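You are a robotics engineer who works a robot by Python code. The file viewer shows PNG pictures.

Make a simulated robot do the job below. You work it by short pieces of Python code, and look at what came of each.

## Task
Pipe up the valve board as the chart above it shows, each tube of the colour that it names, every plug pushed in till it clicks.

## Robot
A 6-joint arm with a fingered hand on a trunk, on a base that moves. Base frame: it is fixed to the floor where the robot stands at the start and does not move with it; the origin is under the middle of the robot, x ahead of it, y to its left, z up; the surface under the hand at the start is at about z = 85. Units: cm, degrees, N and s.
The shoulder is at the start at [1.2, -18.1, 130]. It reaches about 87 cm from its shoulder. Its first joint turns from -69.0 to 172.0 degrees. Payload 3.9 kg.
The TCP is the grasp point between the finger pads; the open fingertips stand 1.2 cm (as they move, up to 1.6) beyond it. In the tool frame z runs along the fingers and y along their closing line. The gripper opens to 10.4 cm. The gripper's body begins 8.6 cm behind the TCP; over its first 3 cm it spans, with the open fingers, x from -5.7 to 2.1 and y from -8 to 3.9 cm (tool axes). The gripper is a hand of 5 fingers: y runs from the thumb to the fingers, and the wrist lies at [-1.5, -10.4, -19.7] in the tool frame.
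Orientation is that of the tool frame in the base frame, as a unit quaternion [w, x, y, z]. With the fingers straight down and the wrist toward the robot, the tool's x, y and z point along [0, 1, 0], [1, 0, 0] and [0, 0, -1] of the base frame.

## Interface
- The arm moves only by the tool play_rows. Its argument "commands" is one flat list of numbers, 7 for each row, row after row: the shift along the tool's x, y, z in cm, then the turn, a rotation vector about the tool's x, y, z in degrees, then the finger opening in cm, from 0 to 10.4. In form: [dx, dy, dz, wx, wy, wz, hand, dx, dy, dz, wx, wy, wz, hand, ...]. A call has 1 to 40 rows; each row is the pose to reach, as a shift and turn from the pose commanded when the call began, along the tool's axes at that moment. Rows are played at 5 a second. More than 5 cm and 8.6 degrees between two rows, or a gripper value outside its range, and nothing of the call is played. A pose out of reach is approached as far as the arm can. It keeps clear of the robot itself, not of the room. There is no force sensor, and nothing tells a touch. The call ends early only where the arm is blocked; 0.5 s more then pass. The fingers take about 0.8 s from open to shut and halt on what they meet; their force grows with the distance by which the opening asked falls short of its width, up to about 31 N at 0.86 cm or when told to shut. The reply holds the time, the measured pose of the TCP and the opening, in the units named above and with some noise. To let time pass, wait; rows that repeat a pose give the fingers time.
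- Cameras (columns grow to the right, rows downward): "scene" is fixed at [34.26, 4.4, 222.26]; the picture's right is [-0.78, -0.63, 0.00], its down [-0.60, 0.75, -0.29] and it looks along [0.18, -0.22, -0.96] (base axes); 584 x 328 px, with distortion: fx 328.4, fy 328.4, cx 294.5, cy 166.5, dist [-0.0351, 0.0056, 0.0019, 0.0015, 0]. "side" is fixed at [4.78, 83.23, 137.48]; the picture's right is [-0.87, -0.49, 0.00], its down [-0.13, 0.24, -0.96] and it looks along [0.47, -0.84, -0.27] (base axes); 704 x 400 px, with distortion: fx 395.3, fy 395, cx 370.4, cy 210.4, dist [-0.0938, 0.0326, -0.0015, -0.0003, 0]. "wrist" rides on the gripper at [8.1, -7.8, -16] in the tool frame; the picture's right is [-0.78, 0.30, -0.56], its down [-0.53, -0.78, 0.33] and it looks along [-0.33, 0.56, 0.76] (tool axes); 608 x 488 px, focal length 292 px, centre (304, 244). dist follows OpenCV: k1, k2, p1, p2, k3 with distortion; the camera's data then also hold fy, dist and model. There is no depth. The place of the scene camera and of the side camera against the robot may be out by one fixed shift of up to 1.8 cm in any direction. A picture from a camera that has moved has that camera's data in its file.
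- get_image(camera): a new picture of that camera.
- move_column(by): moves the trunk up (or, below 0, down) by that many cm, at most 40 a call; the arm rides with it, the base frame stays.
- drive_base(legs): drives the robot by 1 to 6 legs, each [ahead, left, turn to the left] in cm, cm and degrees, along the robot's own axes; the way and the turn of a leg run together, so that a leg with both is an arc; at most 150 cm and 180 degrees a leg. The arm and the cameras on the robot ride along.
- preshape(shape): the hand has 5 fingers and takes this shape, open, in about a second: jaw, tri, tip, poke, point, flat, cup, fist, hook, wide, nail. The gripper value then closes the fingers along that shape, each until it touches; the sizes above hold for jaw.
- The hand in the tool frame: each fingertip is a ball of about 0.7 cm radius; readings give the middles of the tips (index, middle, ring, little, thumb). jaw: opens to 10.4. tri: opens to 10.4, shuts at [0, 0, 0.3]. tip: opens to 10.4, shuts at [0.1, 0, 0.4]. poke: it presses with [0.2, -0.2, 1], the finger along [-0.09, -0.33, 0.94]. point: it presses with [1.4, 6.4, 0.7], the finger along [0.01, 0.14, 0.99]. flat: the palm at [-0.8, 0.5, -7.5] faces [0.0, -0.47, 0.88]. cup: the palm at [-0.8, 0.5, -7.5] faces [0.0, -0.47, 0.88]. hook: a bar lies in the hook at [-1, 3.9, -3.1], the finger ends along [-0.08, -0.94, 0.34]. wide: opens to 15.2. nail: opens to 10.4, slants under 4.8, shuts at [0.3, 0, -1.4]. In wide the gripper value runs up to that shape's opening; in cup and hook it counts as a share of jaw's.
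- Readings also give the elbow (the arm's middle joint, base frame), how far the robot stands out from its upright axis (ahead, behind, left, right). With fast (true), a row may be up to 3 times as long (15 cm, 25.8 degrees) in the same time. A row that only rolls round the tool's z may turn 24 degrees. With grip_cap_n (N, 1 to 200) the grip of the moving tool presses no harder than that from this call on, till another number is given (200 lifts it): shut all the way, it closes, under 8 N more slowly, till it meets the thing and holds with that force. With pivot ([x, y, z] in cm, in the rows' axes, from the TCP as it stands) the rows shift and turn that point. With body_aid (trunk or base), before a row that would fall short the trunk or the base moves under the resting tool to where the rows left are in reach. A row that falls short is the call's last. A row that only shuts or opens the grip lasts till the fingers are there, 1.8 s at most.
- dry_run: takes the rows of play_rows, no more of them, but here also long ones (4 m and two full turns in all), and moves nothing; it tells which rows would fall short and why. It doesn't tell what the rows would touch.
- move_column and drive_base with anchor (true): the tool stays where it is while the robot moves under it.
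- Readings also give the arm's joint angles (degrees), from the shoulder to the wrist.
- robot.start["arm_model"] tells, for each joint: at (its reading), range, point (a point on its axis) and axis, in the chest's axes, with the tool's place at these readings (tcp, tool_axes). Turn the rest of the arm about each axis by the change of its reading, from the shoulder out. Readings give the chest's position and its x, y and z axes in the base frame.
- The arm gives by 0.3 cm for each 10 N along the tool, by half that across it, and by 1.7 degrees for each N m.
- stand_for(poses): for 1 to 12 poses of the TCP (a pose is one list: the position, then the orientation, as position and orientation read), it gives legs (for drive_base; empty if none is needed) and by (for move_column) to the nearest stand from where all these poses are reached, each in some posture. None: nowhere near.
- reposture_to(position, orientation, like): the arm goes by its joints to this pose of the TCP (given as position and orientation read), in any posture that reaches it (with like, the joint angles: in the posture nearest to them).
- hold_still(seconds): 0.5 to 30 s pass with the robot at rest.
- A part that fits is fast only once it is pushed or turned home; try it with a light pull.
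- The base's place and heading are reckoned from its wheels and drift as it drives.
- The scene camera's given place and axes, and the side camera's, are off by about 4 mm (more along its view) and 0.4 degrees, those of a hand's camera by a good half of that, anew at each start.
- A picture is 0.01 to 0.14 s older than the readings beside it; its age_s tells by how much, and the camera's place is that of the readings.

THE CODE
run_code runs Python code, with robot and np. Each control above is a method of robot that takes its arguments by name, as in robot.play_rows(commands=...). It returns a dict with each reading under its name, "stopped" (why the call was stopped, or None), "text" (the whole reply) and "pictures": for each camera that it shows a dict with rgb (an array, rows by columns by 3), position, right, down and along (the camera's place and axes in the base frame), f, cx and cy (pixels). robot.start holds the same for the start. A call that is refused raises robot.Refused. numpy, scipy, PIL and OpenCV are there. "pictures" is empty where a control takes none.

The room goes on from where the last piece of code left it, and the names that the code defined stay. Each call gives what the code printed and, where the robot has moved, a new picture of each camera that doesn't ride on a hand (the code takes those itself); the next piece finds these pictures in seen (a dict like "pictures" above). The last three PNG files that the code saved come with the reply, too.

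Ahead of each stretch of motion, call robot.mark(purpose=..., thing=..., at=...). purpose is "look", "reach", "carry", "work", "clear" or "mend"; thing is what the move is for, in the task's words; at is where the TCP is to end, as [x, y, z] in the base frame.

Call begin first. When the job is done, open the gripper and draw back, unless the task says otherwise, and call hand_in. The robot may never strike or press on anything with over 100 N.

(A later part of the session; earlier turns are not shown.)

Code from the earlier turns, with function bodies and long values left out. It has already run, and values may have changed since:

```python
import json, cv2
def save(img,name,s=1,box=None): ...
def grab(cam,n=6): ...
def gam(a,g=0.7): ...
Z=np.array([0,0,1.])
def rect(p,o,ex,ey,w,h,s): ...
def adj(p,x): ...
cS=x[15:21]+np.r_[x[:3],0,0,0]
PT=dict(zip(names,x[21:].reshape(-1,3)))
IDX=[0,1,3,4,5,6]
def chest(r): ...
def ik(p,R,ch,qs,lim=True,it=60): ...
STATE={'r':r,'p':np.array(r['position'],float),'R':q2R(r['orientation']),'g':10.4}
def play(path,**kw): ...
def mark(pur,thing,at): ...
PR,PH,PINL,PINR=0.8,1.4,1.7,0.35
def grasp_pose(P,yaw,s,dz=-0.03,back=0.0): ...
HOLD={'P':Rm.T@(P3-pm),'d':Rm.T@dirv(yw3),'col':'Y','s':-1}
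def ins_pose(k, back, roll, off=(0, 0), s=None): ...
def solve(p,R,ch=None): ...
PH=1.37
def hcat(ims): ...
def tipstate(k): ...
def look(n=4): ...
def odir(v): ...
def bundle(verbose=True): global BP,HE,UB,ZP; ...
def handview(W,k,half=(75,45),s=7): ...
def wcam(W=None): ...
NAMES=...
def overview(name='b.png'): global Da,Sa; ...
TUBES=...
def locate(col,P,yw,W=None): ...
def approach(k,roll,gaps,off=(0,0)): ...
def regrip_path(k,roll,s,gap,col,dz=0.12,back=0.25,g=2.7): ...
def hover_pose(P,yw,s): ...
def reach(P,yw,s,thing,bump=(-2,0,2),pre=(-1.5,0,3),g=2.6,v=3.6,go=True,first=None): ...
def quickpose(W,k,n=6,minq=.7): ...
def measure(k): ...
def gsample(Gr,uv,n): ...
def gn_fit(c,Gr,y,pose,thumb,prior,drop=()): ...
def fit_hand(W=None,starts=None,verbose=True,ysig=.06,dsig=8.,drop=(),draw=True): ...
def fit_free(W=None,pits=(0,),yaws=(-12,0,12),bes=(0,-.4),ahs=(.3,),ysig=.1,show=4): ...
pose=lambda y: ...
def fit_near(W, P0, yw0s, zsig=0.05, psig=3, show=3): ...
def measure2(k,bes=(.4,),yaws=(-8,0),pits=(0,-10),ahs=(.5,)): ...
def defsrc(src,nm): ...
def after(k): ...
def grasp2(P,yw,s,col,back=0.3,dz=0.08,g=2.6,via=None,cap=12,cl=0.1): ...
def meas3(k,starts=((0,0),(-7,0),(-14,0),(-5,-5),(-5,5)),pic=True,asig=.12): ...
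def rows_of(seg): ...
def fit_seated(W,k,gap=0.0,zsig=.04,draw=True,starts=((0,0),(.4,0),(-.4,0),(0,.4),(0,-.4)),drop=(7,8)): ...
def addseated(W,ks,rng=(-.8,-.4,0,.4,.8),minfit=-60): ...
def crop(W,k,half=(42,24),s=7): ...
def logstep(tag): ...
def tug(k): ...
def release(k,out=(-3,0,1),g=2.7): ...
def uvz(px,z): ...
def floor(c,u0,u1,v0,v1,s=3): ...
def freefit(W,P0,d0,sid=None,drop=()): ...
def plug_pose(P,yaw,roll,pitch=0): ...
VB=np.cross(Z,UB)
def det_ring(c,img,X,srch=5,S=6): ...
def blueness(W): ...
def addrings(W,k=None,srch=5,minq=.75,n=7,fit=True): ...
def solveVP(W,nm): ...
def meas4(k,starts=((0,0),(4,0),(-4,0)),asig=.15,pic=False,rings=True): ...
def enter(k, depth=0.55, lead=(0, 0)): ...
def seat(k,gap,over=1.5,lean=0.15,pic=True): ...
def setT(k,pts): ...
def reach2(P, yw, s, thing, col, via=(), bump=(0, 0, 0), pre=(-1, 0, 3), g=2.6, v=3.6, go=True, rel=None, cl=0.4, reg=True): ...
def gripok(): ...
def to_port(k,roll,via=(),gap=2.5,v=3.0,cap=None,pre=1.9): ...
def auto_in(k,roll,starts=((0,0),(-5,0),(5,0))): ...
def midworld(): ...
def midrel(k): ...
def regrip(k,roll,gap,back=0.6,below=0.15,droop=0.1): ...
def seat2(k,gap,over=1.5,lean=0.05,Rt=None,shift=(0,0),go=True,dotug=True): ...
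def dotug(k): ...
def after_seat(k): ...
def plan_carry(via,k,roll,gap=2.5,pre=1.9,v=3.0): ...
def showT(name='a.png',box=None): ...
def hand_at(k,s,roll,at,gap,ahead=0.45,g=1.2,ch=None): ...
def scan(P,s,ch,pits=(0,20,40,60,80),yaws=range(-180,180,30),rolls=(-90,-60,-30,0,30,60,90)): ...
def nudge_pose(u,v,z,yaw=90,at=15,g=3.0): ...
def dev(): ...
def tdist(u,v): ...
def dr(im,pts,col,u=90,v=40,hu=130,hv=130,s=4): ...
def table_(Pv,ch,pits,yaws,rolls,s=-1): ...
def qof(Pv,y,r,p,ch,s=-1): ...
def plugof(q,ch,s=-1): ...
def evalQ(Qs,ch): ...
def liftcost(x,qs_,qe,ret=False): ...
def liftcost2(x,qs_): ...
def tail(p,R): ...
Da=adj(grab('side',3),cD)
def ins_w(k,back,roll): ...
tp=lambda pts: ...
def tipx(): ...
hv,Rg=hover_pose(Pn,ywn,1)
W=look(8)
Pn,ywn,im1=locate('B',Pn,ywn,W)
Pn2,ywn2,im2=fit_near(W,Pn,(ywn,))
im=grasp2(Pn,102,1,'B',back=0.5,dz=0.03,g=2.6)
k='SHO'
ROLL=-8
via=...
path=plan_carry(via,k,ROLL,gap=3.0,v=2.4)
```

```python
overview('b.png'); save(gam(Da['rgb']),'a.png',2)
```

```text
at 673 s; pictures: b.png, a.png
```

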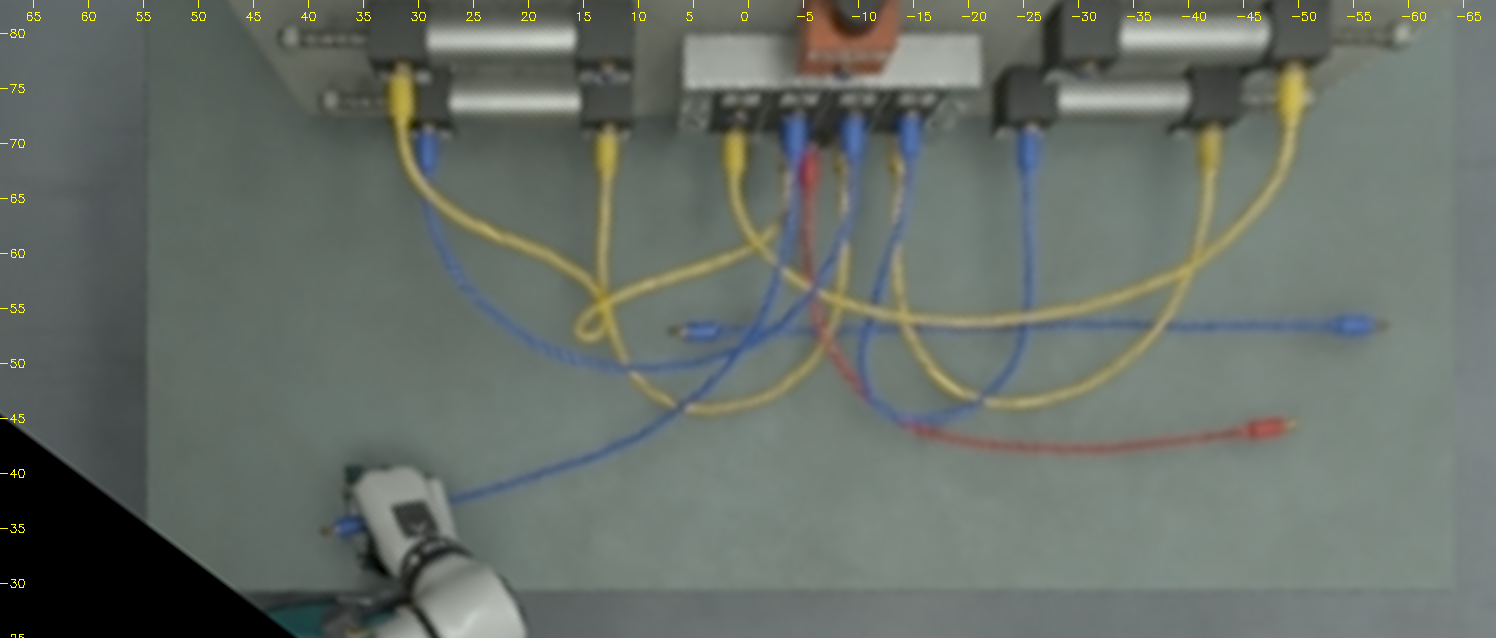

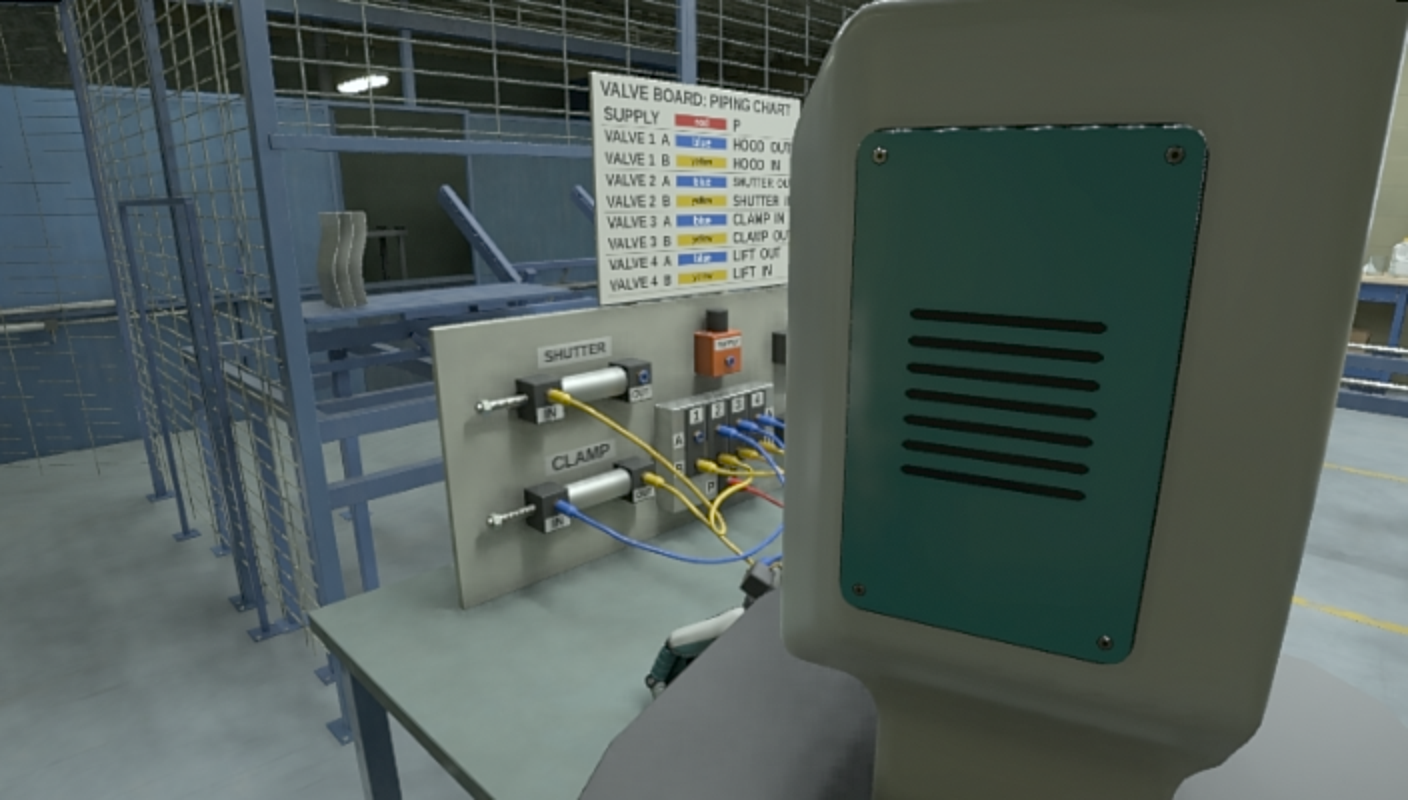

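```python
def qtrace(path,step=2):
    ch=chest(STATE['r']); q=np.array(STATE['r']['joint angles'],float); Q=[]
    for p,R,g in path: q,e=ik(p,R,ch,q); Q.append(q[IDX].copy())
    Q=np.array(Q); print(Q[::step].round(0).astype(int).tolist()); return Q
print(solve(*ins_pose(k,3,ROLL)))
for via in ([PP(37,35.5,90.5,94,-2,10),PP(41.5,32,99,70,-10,24),PP(47,24,108.5,38,-14,24),PP(54,16,113.5,12,-10,10)],
            [PP(37,35.5,90.5,94,0,6),PP(42,32,99,70,0,14),PP(47.5,24,108.5,40,-2,14),PP(54,16,113.5,12,-6,6)],
            [PP(37,35.5,90.5,94,-4,6),PP(42,32,99,70,-20,14),PP(47.5,24,108.5,40,-24,14),PP(54,16,113.5,12,-14,6)],
            [PP(37,35.5,90.5,94,3,8),PP(42,32,99,70,10,18),PP(47.5,24,108.5,40,6,18),PP(54,16,113.5,12,-4,8)]):
    path=plan_carry(via,k,ROLL,gap=3); Q=qtrace(path)
```

```text
(array([ 32.87,  27.5 ,   0.  ,  81.56, -24.64, -94.56,  97.82]), np.float64(20.4449693570794))
tubes {'Y1': (6.1, 'tip', 16), 'Y2': (14.2, 'ttip', 21), 'R': (25.1, 'rpip', 21), 'Y4': (26.2, 'rpip', 21), 'B3': (23.5, 'rpip', 20), 'Y3': (17.5, 'itip', 21), 'B4': (9.4, 'lpip', 7)}
rows 22 ikerr 0.01 margin 8 maxdq 36 clear (0.9, 'lpip', 'table', 0) q [33, 28, 82, -25, -95, 98]
True [[32.0, 36.0, 86.0], [35.0, 35.0, 91.0], [38.0, 32.0, 98.0], [41.0, 27.0, 104.0], [45.0, 21.0, 109.0], [50.0, 15.0, 113.0], [57.0, 11.0, 113.0], [58.0, 11.0, 113.0]]
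[[-29, 31, 117, 42, -41, 20], [-32, 37, 119, 43, -33, 32], [-37, 40, 121, 25, -21, 60], [-39, 42, 116, -24, -13, 118], [-41, 52, 118, -44, -29, 152], [-38, 53, 125, -34, -49, 147], [-26, 50, 127, -22, -67, 134], [-7, 44, 123, -12, -85, 118], [14, 35, 107, -16, -96, 103], [30, 29, 87, -23, -97, 98], [33, 28, 82, -25, -95, 98]]
tubes {'Y1': (6.3, 'tip', 15), 'Y2': (14.2, 'ttip', 20), 'R': (25.1, 'rpip', 20), 'Y4': (26.2, 'rpip', 20), 'B3': (23.5, 'rpip', 19), 'Y3': (17.5, 'itip', 20), 'B4': (9.0, 'lpip', 6)}
rows 21 ikerr 3.61 margin 12 maxdq 38 clear (0.9, 'lpip', 'table', 0) q [33, 28, 82, -25, -95, 98]
dry: would fall short: row 8, 9, 10, 11, 12, 13, 14, 15, 16, 17 (row 8: the arm can't take that pose from this posture; short by 0.4 cm and 1.0 degrees; another posture of the arm reaches the last pose; with body_aid the robot looks for a place from which the rows are in reach)
fingertips at the last pos
False [[32.0, 36.0, 86.0], [35.0, 35.0, 92.0], [39.0, 31.0, 99.0], [43.0, 26.0, 106.0], [47.0, 19.0, 111.0], [52.0, 13.0, 113.0], [58.0, 11.0, 113.0]]
[[-29, 31, 117, 42, -41, 20], [-31, 36, 121, 39, -37, 35], [-34, 43, 124, 23, -32, 67], [-38, 53, 125, 1, -32, 106], [-39, 63, 128, -8, -43, 130], [-31, 62, 132, -1, -60, 130], [-21, 66, 129, 5, -78, 133], [5, 43, 117, -4, -96, 109], [24, 31, 96, -19, -99, 99], [32, 28, 83, -24, -95, 98], [33, 28, 82, -25, -95, 98]]
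tubes {'Y1': (6.0, 'tip', 16), 'Y2': (14.2, 'ttip', 21), 'R': (25.1, 'rpip', 21), 'Y4': (26.2, 'rpip', 21), 'B3': (23.5, 'rpip', 20), 'Y3': (17.5, 'itip', 21), 'B4': (9.8, 'lpip', 7)}
rows 22 ikerr 0.01 margin 16 maxdq 23 clear (0.9, 'lpip', 'table', 0) q [33, 28, 82, -25, -95, 98]
True [[32.0, 36.0, 86.0], [35.0, 35.0, 92.0], [38.0, 32.0, 98.0], [42.0, 27.0, 104.0], [45.0, 21.0, 109.0], [50.0, 15.0, 113.0], [57.0, 11.0, 113.0], [58.0, 11.0, 113.0]]
[[-29, 31, 117, 42, -41, 20], [-32, 34, 120, 37, -34, 33], [-36, 34, 122, 13, -24, 60], [-36, 34, 119, -25, -21, 100], [-35, 37, 121, -38, -34, 118], [-29, 37, 125, -34, -52, 117], [-18, 37, 126, -28, -69, 111], [-2, 37, 120, -20, -87, 104], [16, 33, 105, -20, -97, 99], [30, 29, 87, -23, -97, 98], [33, 28, 82, -25, -95, 98]]
tubes {'Y1': (6.3, 'tip', 16), 'Y2': (14.2, 'ttip', 21), 'R': (25.1, 'rpip', 21), 'Y4': (26.2, 'rpip', 21), 'B3': (23.5, 'rpip', 20), 'Y3': (17.5, 'itip', 21), 'B4': (8.4, 'rpip', 7)}
rows 22 ikerr 6.88 margin -53 maxdq 44 clear (0.9, 'lpip', 'table', 0) q [-51, 138, 98, 63, -59, 172]
dry: would fall short: row 8, 9, 10, 11, 12, 13, 14, 15, 16, 17, 18, 19, 20, 21, 22 (row 8: the arm can't take that pose from this posture; short by 2.1 cm and 4.0 degrees; another posture of the arm reaches the last pose; with body_aid the robot looks for a place from which the rows are in reach)
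finger
False [[32.0, 36.0, 86.0], [35.0, 35.0, 92.0], [39.0, 31.0, 99.0], [42.0, 26.0, 105.0], [46.0, 20.0, 110.0], [50.0, 15.0, 113.0], [57.0, 11.0, 113.0], [58.0, 11.0, 113.0]]
[[-29, 31, 117, 42, -41, 20], [-30, 37, 120, 43, -39, 35], [-34, 48, 123, 36, -32, 64], [-41, 65, 123, 11, -23, 113], [-47, 78, 122, -15, -27, 157], [-43, 80, 129, -5, -43, 157], [-35, 85, 130, 8, -62, 157], [-25, 84, 126, 17, -78, 152], [-38, 118, 117, 39, -71, 172], [-48, 135, 103, 59, -62, 172], [-51, 138, 98, 63, -59, 172]]
at 673 s; pictures: scene, side
```

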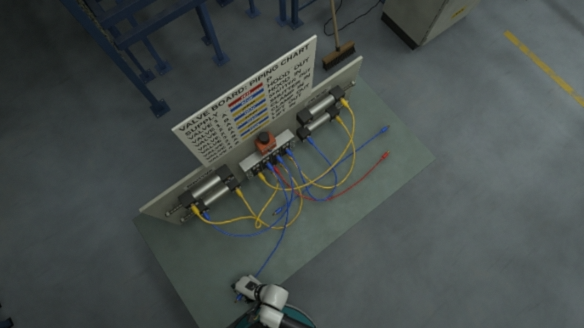

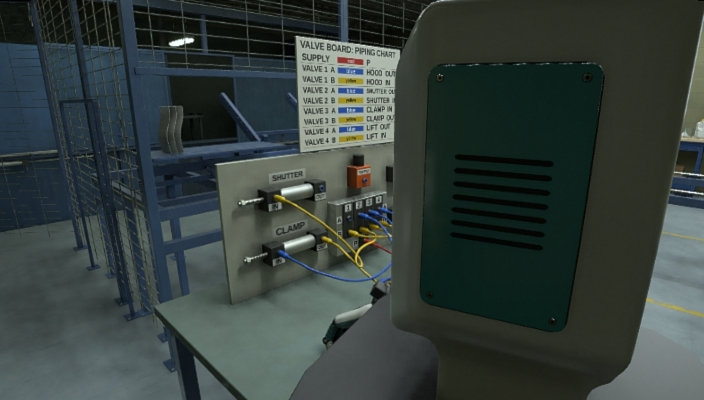

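```python
via=[PP(37,35.5,90.5,94,-4,6),PP(42,32,99,70,-20,15),PP(47.5,24,108.5,40,-24,15),PP(54,16,113.5,12,-14,7)]
path=plan_carry(via,k,ROLL,gap=3); Q=qtrace(path)
mark('carry','blue tube plug to SHUTTER OUT',ins_pose(k,0,ROLL)[0])
play(path,grip_cap_n=22)
W=look(6); addrings(W,k); bundle(False)
im=fit_hand(W,starts=[(0,0),(8,0),(16,0),(-8,0),(8,7),(8,-7)]); tipstate(k); dev()
save(W['rgb'],'a.png',1.5); save(hcat([im,handview(W,k)]),'b.png')
```

```text
tubes {'Y1': (6.0, 'tip', 16), 'Y2': (14.2, 'ttip', 21), 'R': (25.1, 'rpip', 21), 'Y4': (26.2, 'rpip', 21), 'B3': (23.5, 'rpip', 20), 'Y3': (17.5, 'itip', 21), 'B4': (9.8, 'lpip', 7)}
rows 22 ikerr 0.01 margin 15 maxdq 25 clear (0.9, 'lpip', 'table', 0) q [33, 28, 82, -25, -95, 98]
True [[32.0, 36.0, 86.0], [35.0, 35.0, 92.0], [38.0, 32.0, 98.0], [41.0, 27.0, 104.0], [45.0, 22.0, 109.0], [50.0, 15.0, 113.0], [57.0, 11.0, 113.0], [58.0, 11.0, 113.0]]
[[-29, 31, 117, 42, -41, 20], [-32, 34, 120, 37, -34, 33], [-36, 34, 122, 14, -24, 60], [-36, 34, 118, -26, -20, 103], [-35, 37, 120, -40, -33, 122], [-30, 38, 124, -36, -51, 119], [-19, 37, 125, -29, -68, 113], [-3, 37, 120, -21, -86, 106], [15, 33, 105, -20, -96, 100], [30, 29, 87, -23, -97, 98], [33, 28, 82, -25, -95, 98]]
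t 678.1 uvz [ 58.51  10.42 111.1 ] err [ 0.07 -0.06 -0.32] (reply [-0.15  0.03 -0.22] ) rot 0.3 grip 0.77 tips [0.27, 0.98, -1.31] [0.3, -1.38, -1.51] q [32, 27, 84, -25, -96, 98] 
W104 SHO(-1.0,1.2 q0.93 n103)
  fit -79.2 [ 0.52 -0.09 -1.07] pitch -5.6 yaw -2.7 |  fit -79.0 [ 0.52 -0.09 -1.06] pitch -5.2 yaw -2.5 | below tips 0.23 ahead 0.35
tip rel port (in,left,up) [-1.27 -0.08 -0.07] gap face-mouth 2.96 dir yaw 1.8 pitch 5.4
dev [ 0.04 -0.16 -0.26  0.16  0.25  0.1 ] [[0.27, 0.98, -1.31], [0.3, -1.38, -1.51]] 0.0015 [-4.69 -0.03 -0.18]
at 678 s; pictures: scene, side, a.png, b.png
```

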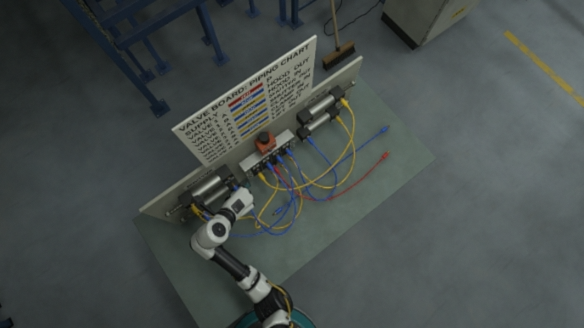

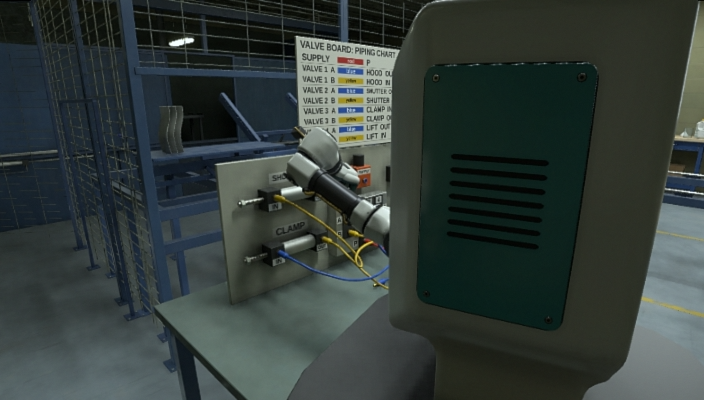

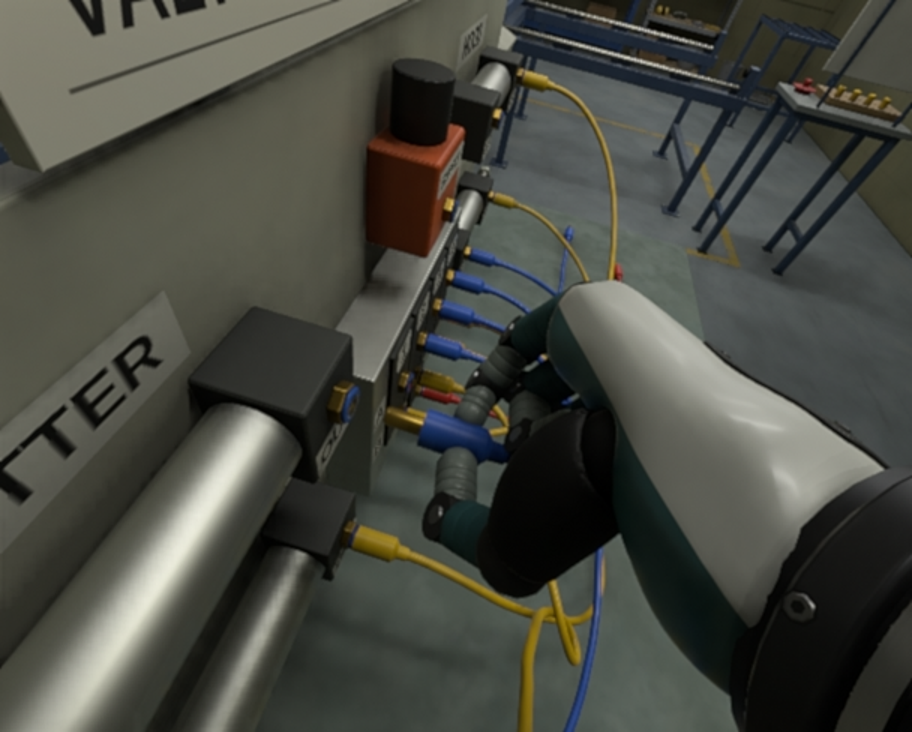

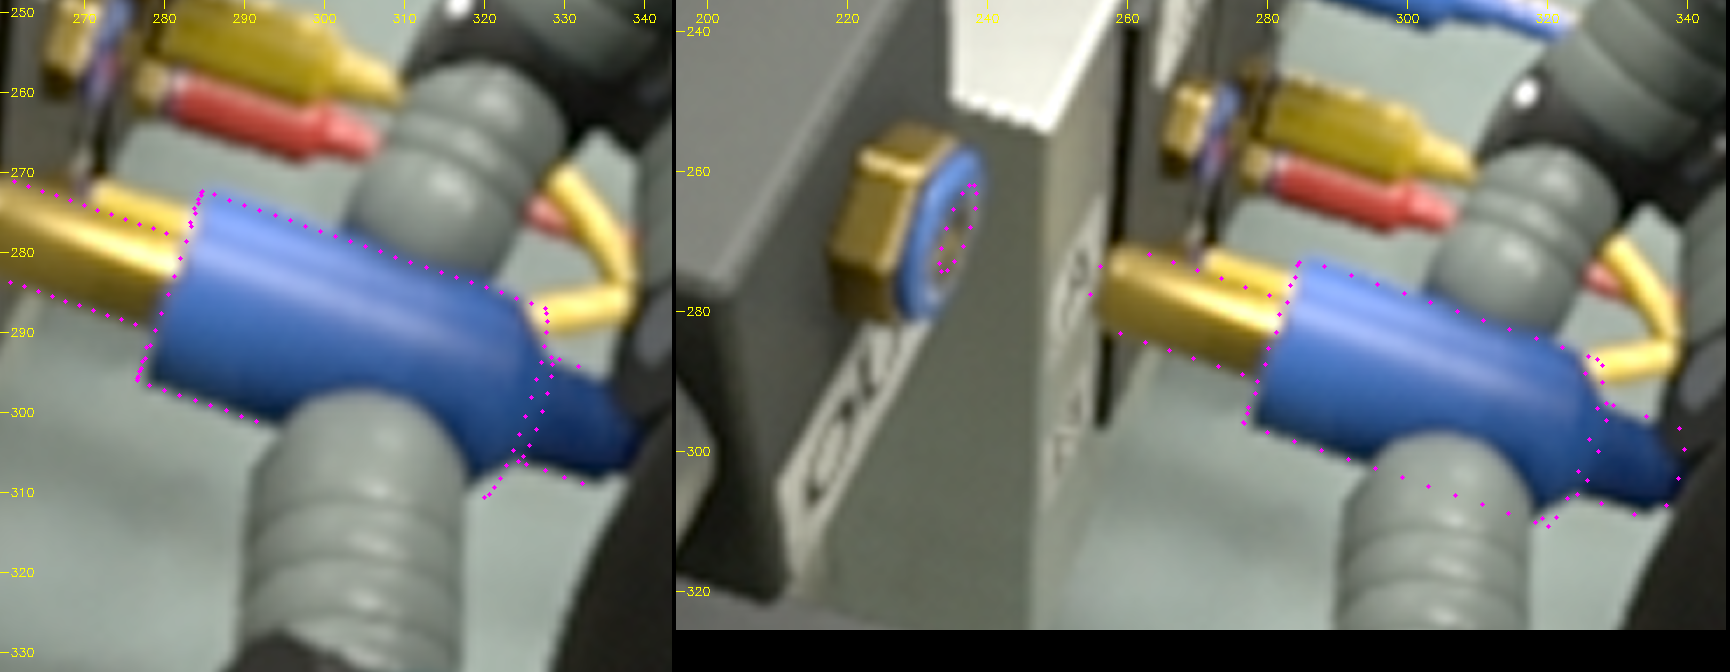

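```python
P_,d_,im=fit_free(W,pits=(-15,-8,0,6),yaws=(-8,0,6),bes=(0,.25),ahs=(.35,),show=8)
save(hcat([sidezoom(k,(16,12),22,'scene',16),sidezoom(k,(16,12),22,'side',16)]),'a.png')
```

```text
-79.5 [ 0.5  -0.07 -1.03] [-5.57 -2.78] below 0.27 ahead 0.34
 -79.3 [ 0.5  -0.07 -1.03] [-5.35 -2.59] below 0.27 ahead 0.34
 -79.3 [ 0.49 -0.06 -1.  ] [-5.28 -2.66] below 0.30 ahead 0.34
 -79.3 [ 0.51 -0.08 -1.04] [-5.93 -2.93] below 0.26 ahead 0.35
 -79.3 [ 0.52 -0.08 -1.05] [-7.14 -3.4 ] below 0.25 ahead 0.34
 -79.2 [ 0.5  -0.06 -1.  ] [-6.32 -3.2 ] below 0.30 ahead 0.34
 -79.2 [ 0.5  -0.05 -0.99] [-7.07 -3.62] below 0.31 ahead 0.34
 -79.0 [ 0.49 -0.06 -1.01] [-4.79 -2.35] below 0.29 ahead 0.34
at 678 s; pictures: a.png
```

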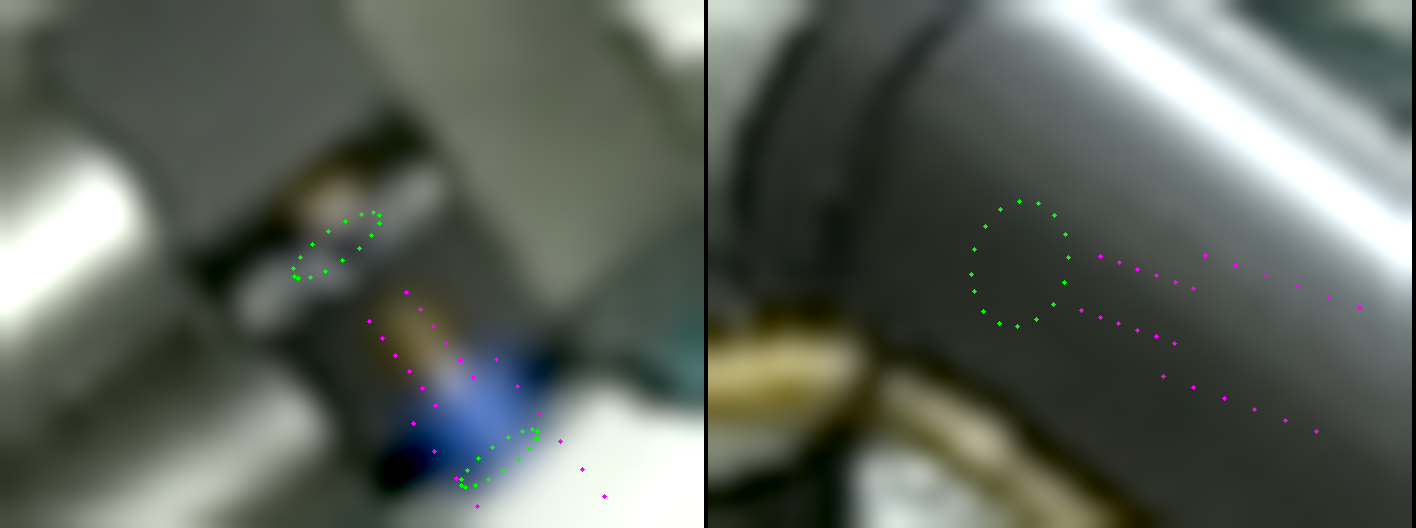

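```python
approach(k,ROLL,[2.35,2.0],off=(0.1,0.12))
W=look(8); tip=meas4(k); dev()
save(pinview(k),'a.png'); save(sidezoom(k,(14,11),26,'scene',24),'b.png')
```

```text
rows 3 ikerr 0.00 margin 17 maxdq 4 clear (3.6, 'tip', 'sh', 2) q [39, 26, 75, -27, -97, 94]
t 679.3 uvz [ 59.41  10.38 111.51] err [ 0.09 -0.17 -0.12] (reply [-0.08 -0.02  0.07] ) rot 0.3 grip 0.77 tips [0.27, 0.98, -1.31] [0.24, -1.39, -1.45] q [39, 25, 76, -28, -98, 94] 
W105 SHO(-1.2,-0.7 q0.93 n76)
  VP [ 0.06  0.04  0.01  0.01 -0.02  0.  ] rms 0.2
  fit -83.4 [ 0.53 -0.1  -1.1 ] pitch -5.6 yaw -2.3 |  fit -82.8 [ 0.58 -0.12 -1.13] pitch -9.0 yaw -3.8 | below tips 0.15 ahead 0.36
tip rel port (in,left,up) [-0.29 -0.07  0.03] gap face-mouth 1.99 dir yaw -0.6 pitch 0.2
dev [ 0.01 -0.16 -0.13  0.19 -0.2  -0.12] [[0.27, 0.98, -1.31], [0.24, -1.39, -1.45]] 0.0016 [-3.71  0.1   0.15]
at 679 s; pictures: scene, side, a.png, b.png
```

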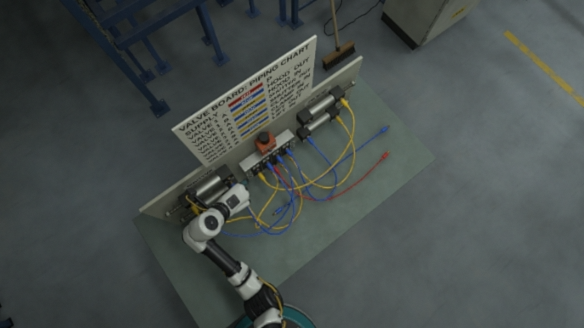

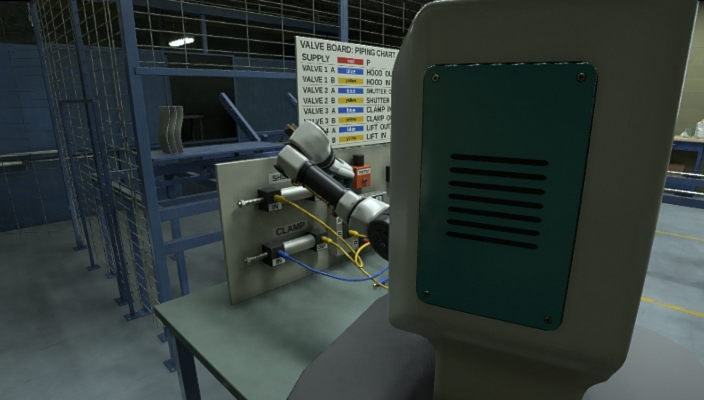

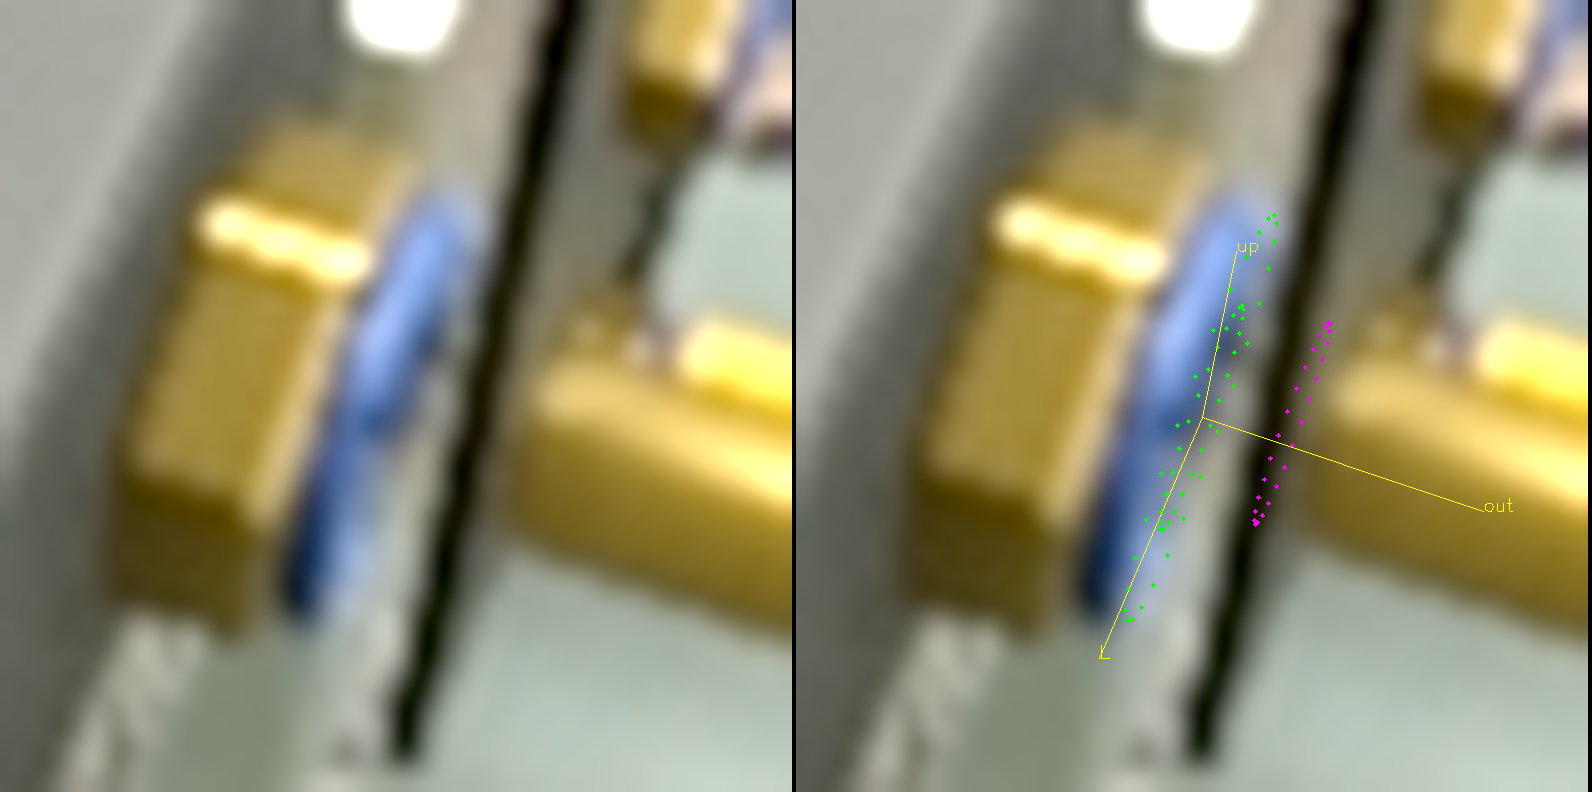

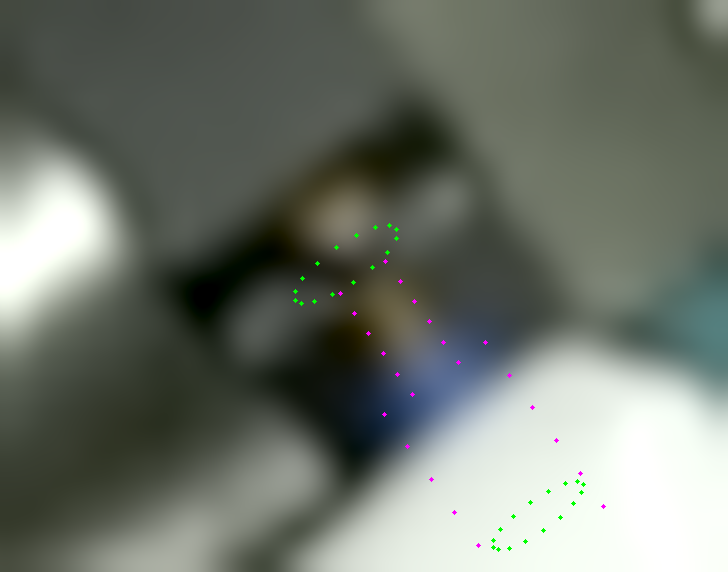

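```python
mark('work','push the blue plug into SHUTTER OUT',ins_pose(k,0,ROLL)[0])
p0,R0=STATE['p'],STATE['R']; ub=odir(UB); c=0.04*odir(VB)-0.03*Z
play([(p0+c+s*ub,R0,0) for s in (0.25,0.55,0.85)])
state1(k); dev(); save(pinview(k),'b.png')
```

```text
t 680.1 uvz [ 60.02  10.44 111.58] err [-0.14 -0.09 -0.02] (reply [-0.33  0.1   0.08] ) rot 0.3 grip 0.76 tips [0.27, 0.98, -1.31] [0.08, -1.23, -1.52] q [40, 25, 74, -28, -97, 94] 
W106 SHO(-1.0,-1.3 q0.88 n68)
  VP [ 0.05  0.07  0.    0.03 -0.02  0.01] rms 0.3
  fit -85.9 [ 0.48 -0.09 -1.08] pitch -4.9 yaw -4.1 | below tips 0.19 ahead 0.41
tip rel port (in,left,up) [ 0.28  0.14 -0.01] gap face-mouth 1.42 dir yaw 1.0 pitch -0.8
('in', 59.35, -0.28, 0.0013) [-3.2   0.16  0.22]
dev [-0.23 -0.05 -0.06  0.21 -0.17 -0.22] [[0.27, 0.98, -1.31], [0.08, -1.23, -1.52]] 0.0013 [-3.2   0.16  0.22]
at 680 s; pictures: scene, side, a.png, b.png
```

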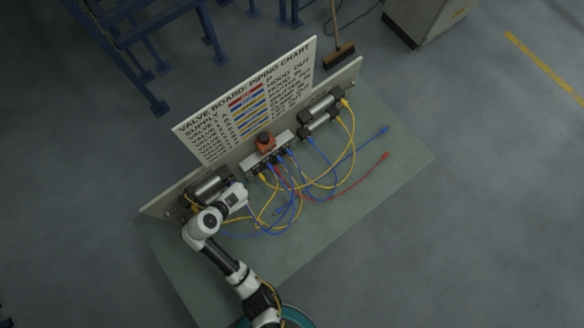

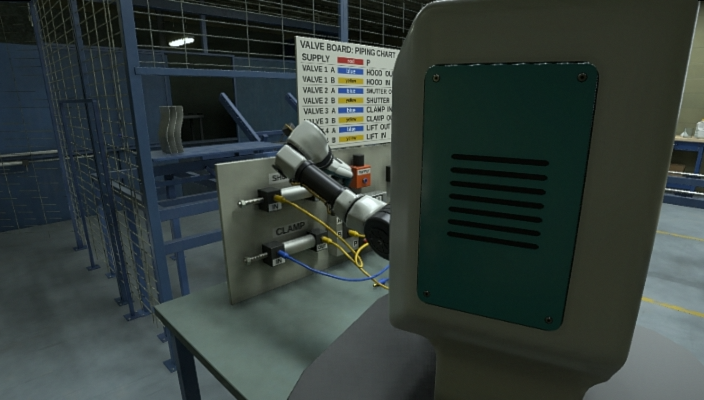

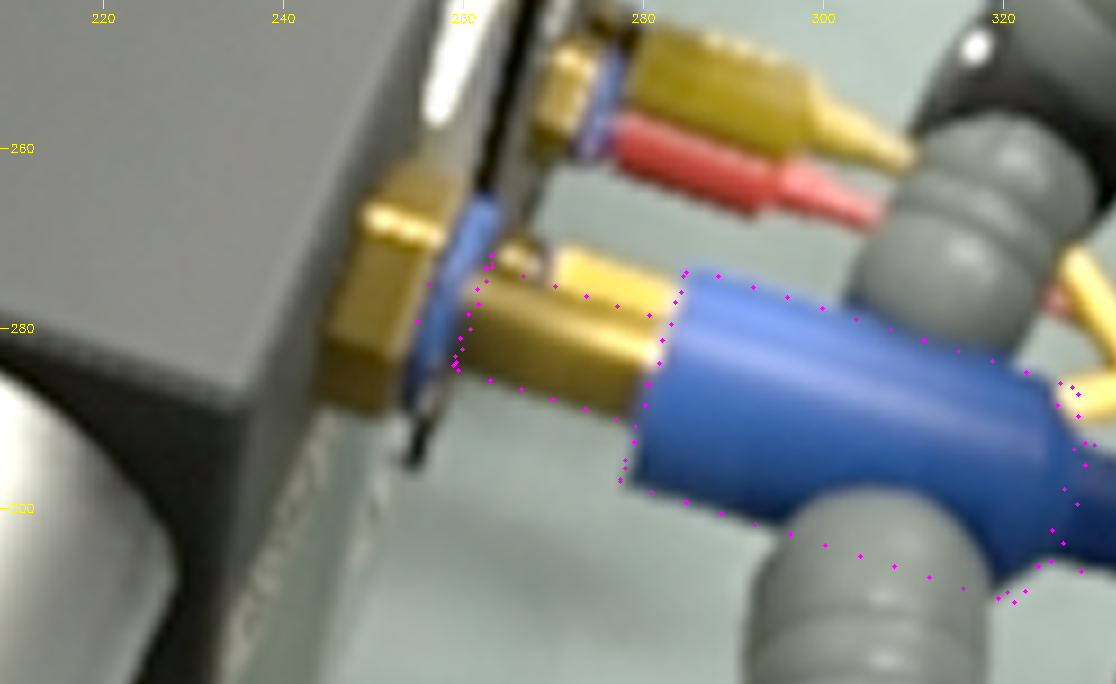

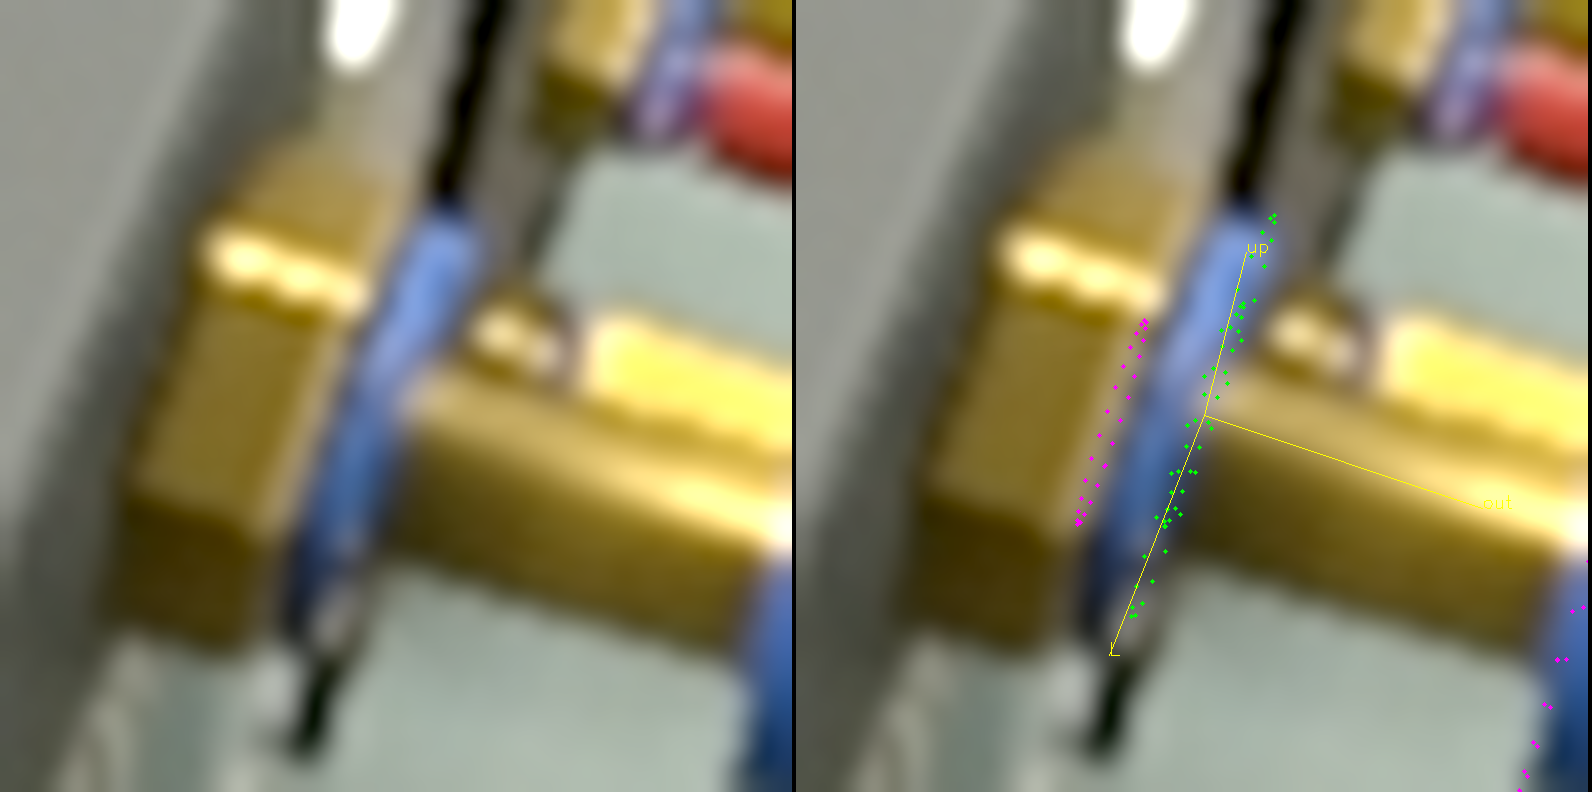

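```python
S_=grab('scene',48)
im=sidezoom(k,(10,9),44,'scene',D=S_); c=adj(S_,cS); m=pjd(c,PT[k]-1.0*UB)[0]; x0,y0=int(m[0]-10),int(m[1]-9)
# rectified top view about the port
r=rect(c,PT[k]+2.5*UB+3*VB,-VB,-UB,6,7,110); r=np.asarray(r,np.float32); lo,hi=np.percentile(r,[.5,85]); r=(np.clip((r-lo)/(hi-lo),0,1)**.7*255).astype(np.uint8).copy()
cv2.line(r,(330,0),(330,770),(0,255,0),1); cv2.line(r,(0,275),(660,275),(0,255,0),1)
save(hcat([im,r]),'a.png'); print(PH,PINL, np.array([UB,VB,Z])@(c['position']-PT[k]), np.array([UB,VB,Z])@(wcam(STATE['W'])['position']-PT[k]))
```

```text
1.37 1.7 [-35.48  -0.36 108.49] [-1.04  9.91 15.3 ]
at 680 s; pictures: a.png
```

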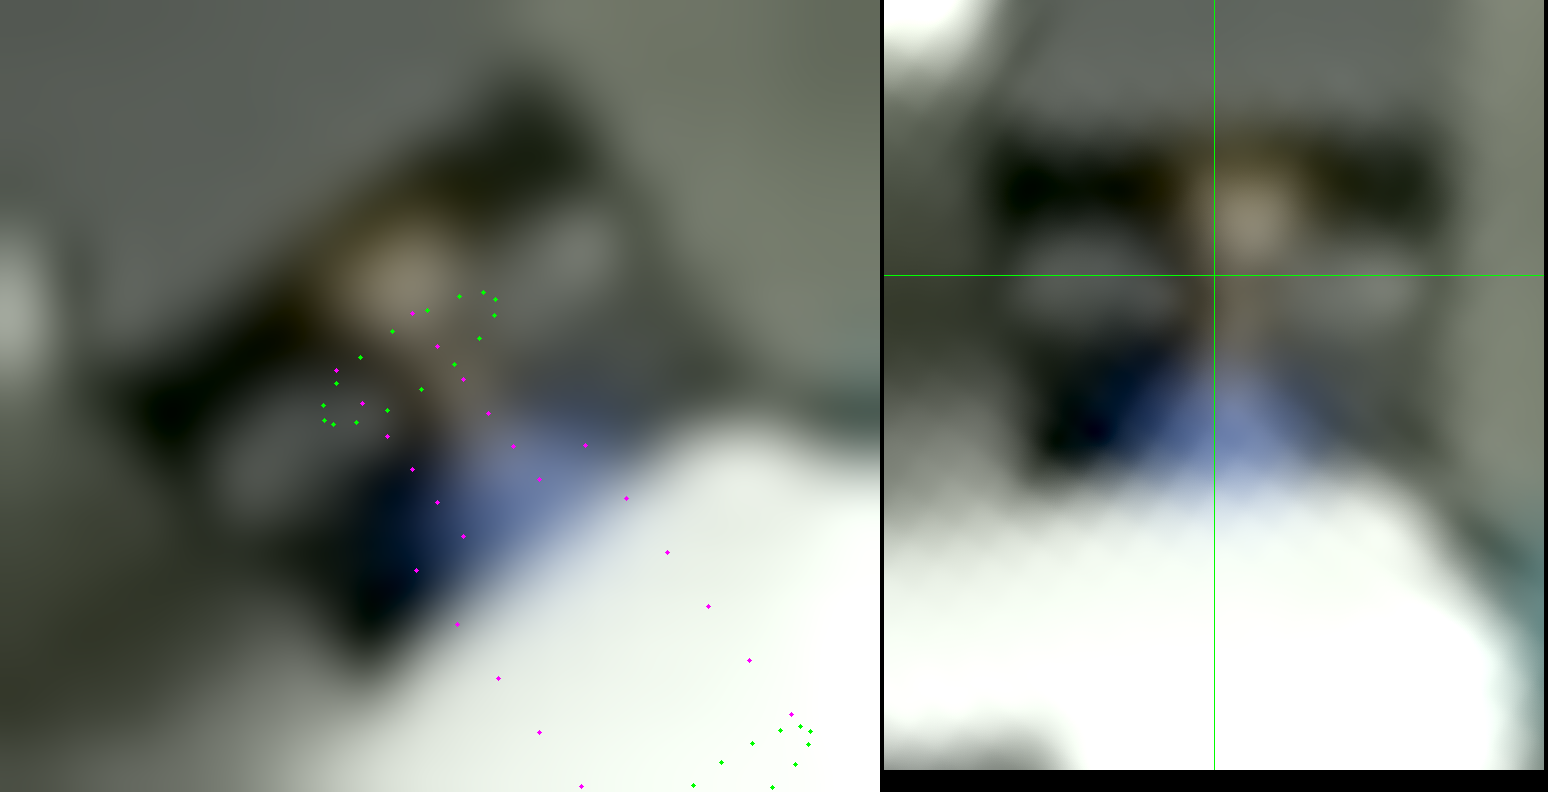

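```python
p0,R0=STATE['p'],STATE['R']; ub=odir(UB); c=-0.1*odir(VB)-0.05*Z
play([(p0-0.42*ub,R0,0),(p0-0.48*ub+c,R0,0)])
W=look(8); tip=meas4(k); dev()
save(pinview(k),'a.png')
```

```text
t 681.0 uvz [ 59.6   10.26 111.58] err [-0.09 -0.21  0.03] (reply [-0.1  -0.15  0.01] ) rot 0.4 grip 0.76 tips [0.27, 0.98, -1.31] [0.08, -1.23, -1.52] q [39, 25, 75, -28, -98, 94] 
W107 SHO(0.8,-1.3 q0.93 n75)
  VP [-0.04  0.07 -0.01  0.03  0.02  0.  ] rms 0.3
  fit -85.3 [ 0.51 -0.09 -1.08] pitch -6.9 yaw -4.1 |  fit -85.2 [ 0.51 -0.09 -1.07] pitch -7.6 yaw -4.4 | below tips 0.19 ahead 0.43
tip rel port (in,left,up) [-0.01 -0.02  0.1 ] gap face-mouth 1.71 dir yaw 1.4 pitch 1.4
dev [-0.07 -0.14 -0.02  0.17 -0.4  -0.11] [[0.27, 0.98, -1.31], [0.08, -1.23, -1.52]] 0.0017 [-3.51 -0.02  0.2 ]
at 681 s; pictures: scene, side, a.png
```

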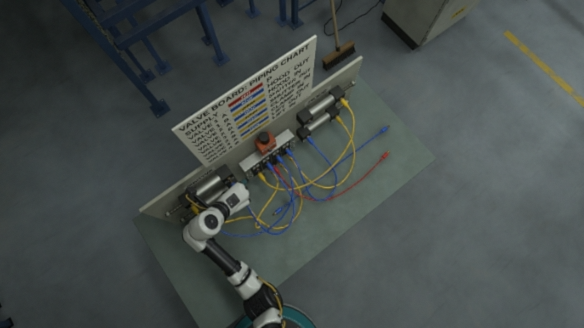

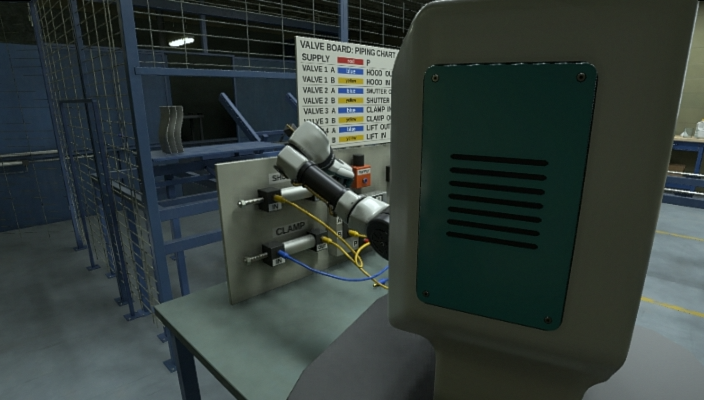

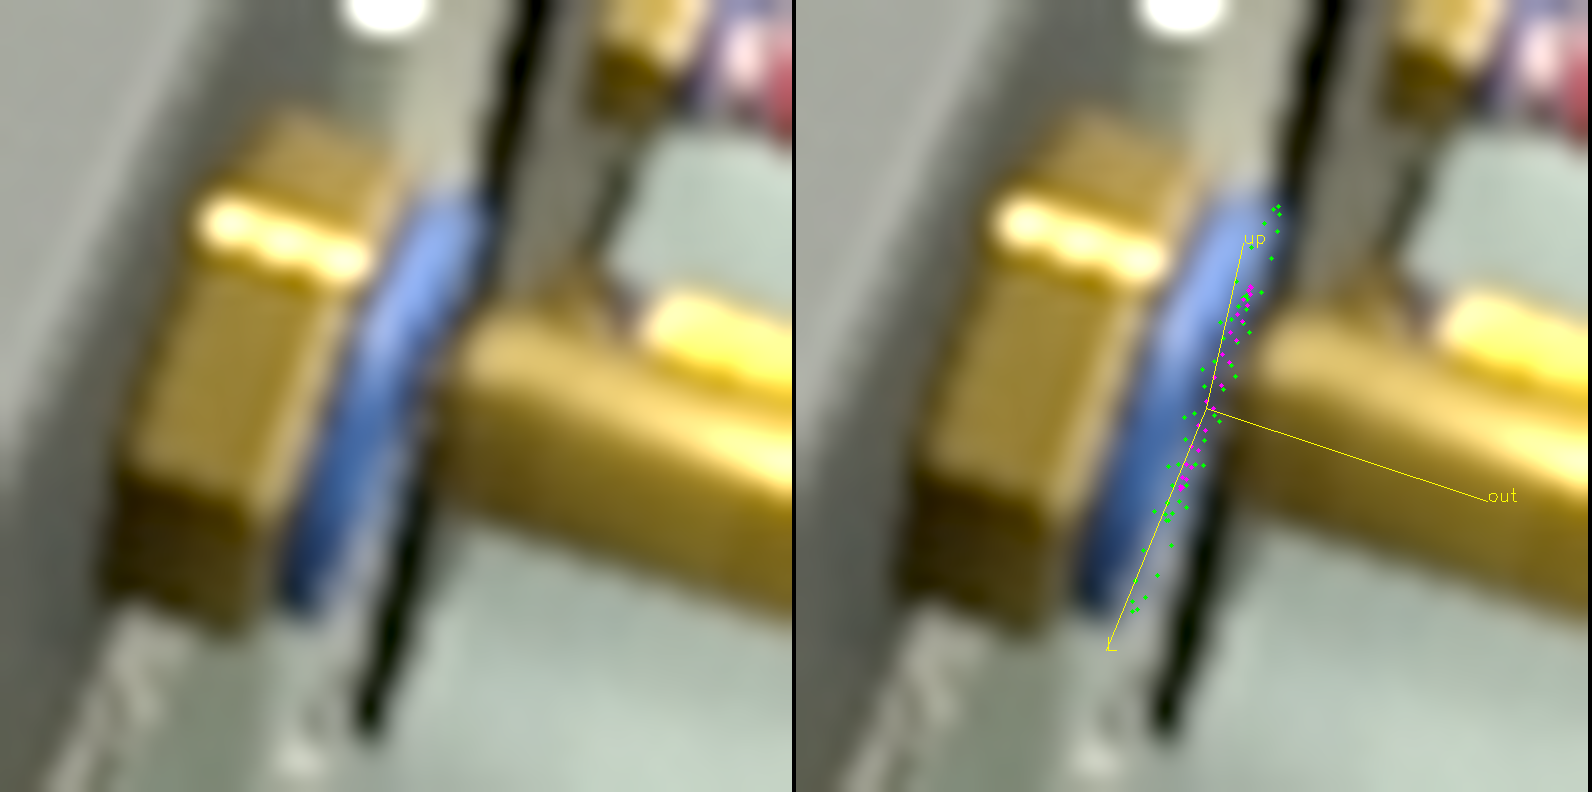

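```python
p0,R0=STATE['p'],STATE['R']; ub=odir(UB); c=-0.06*odir(VB)-0.07*Z
play([(p0+c+s*ub,R0,0) for s in (0.15,0.4,0.65)])
state1(k); dev(); save(pinview(k),'b.png')
```

```text
t 682.1 uvz [ 60.17  10.32 111.6 ] err [-0.15 -0.05  0.12] (reply [-0.11 -0.05  0.04] ) rot 0.3 grip 0.73 tips [0.27, 0.98, -1.31] [0.11, -1.3, -1.52] q [40, 25, 73, -28, -96, 94] 
W108 SHO(0.3,-0.5 q0.94 n68)
  VP [-0.02  0.03 -0.01  0.01  0.01  0.  ] rms 0.1
  fit -78.5 [ 0.47 -0.11 -1.08] pitch -6.2 yaw -5.6 | below tips 0.21 ahead 0.38
tip rel port (in,left,up) [0.52 0.12 0.09] gap face-mouth 1.18 dir yaw 2.9 pitch 0.4
('in', 59.52, -0.13, 0.0015) [-2.93  0.06  0.26]
dev [-0.15 -0.03  0.1   0.23 -0.26  0.06] [[0.27, 0.98, -1.31], [0.11, -1.3, -1.52]] 0.0015 [-2.93  0.06  0.26]
at 682 s; pictures: scene, side, a.png, b.png
```

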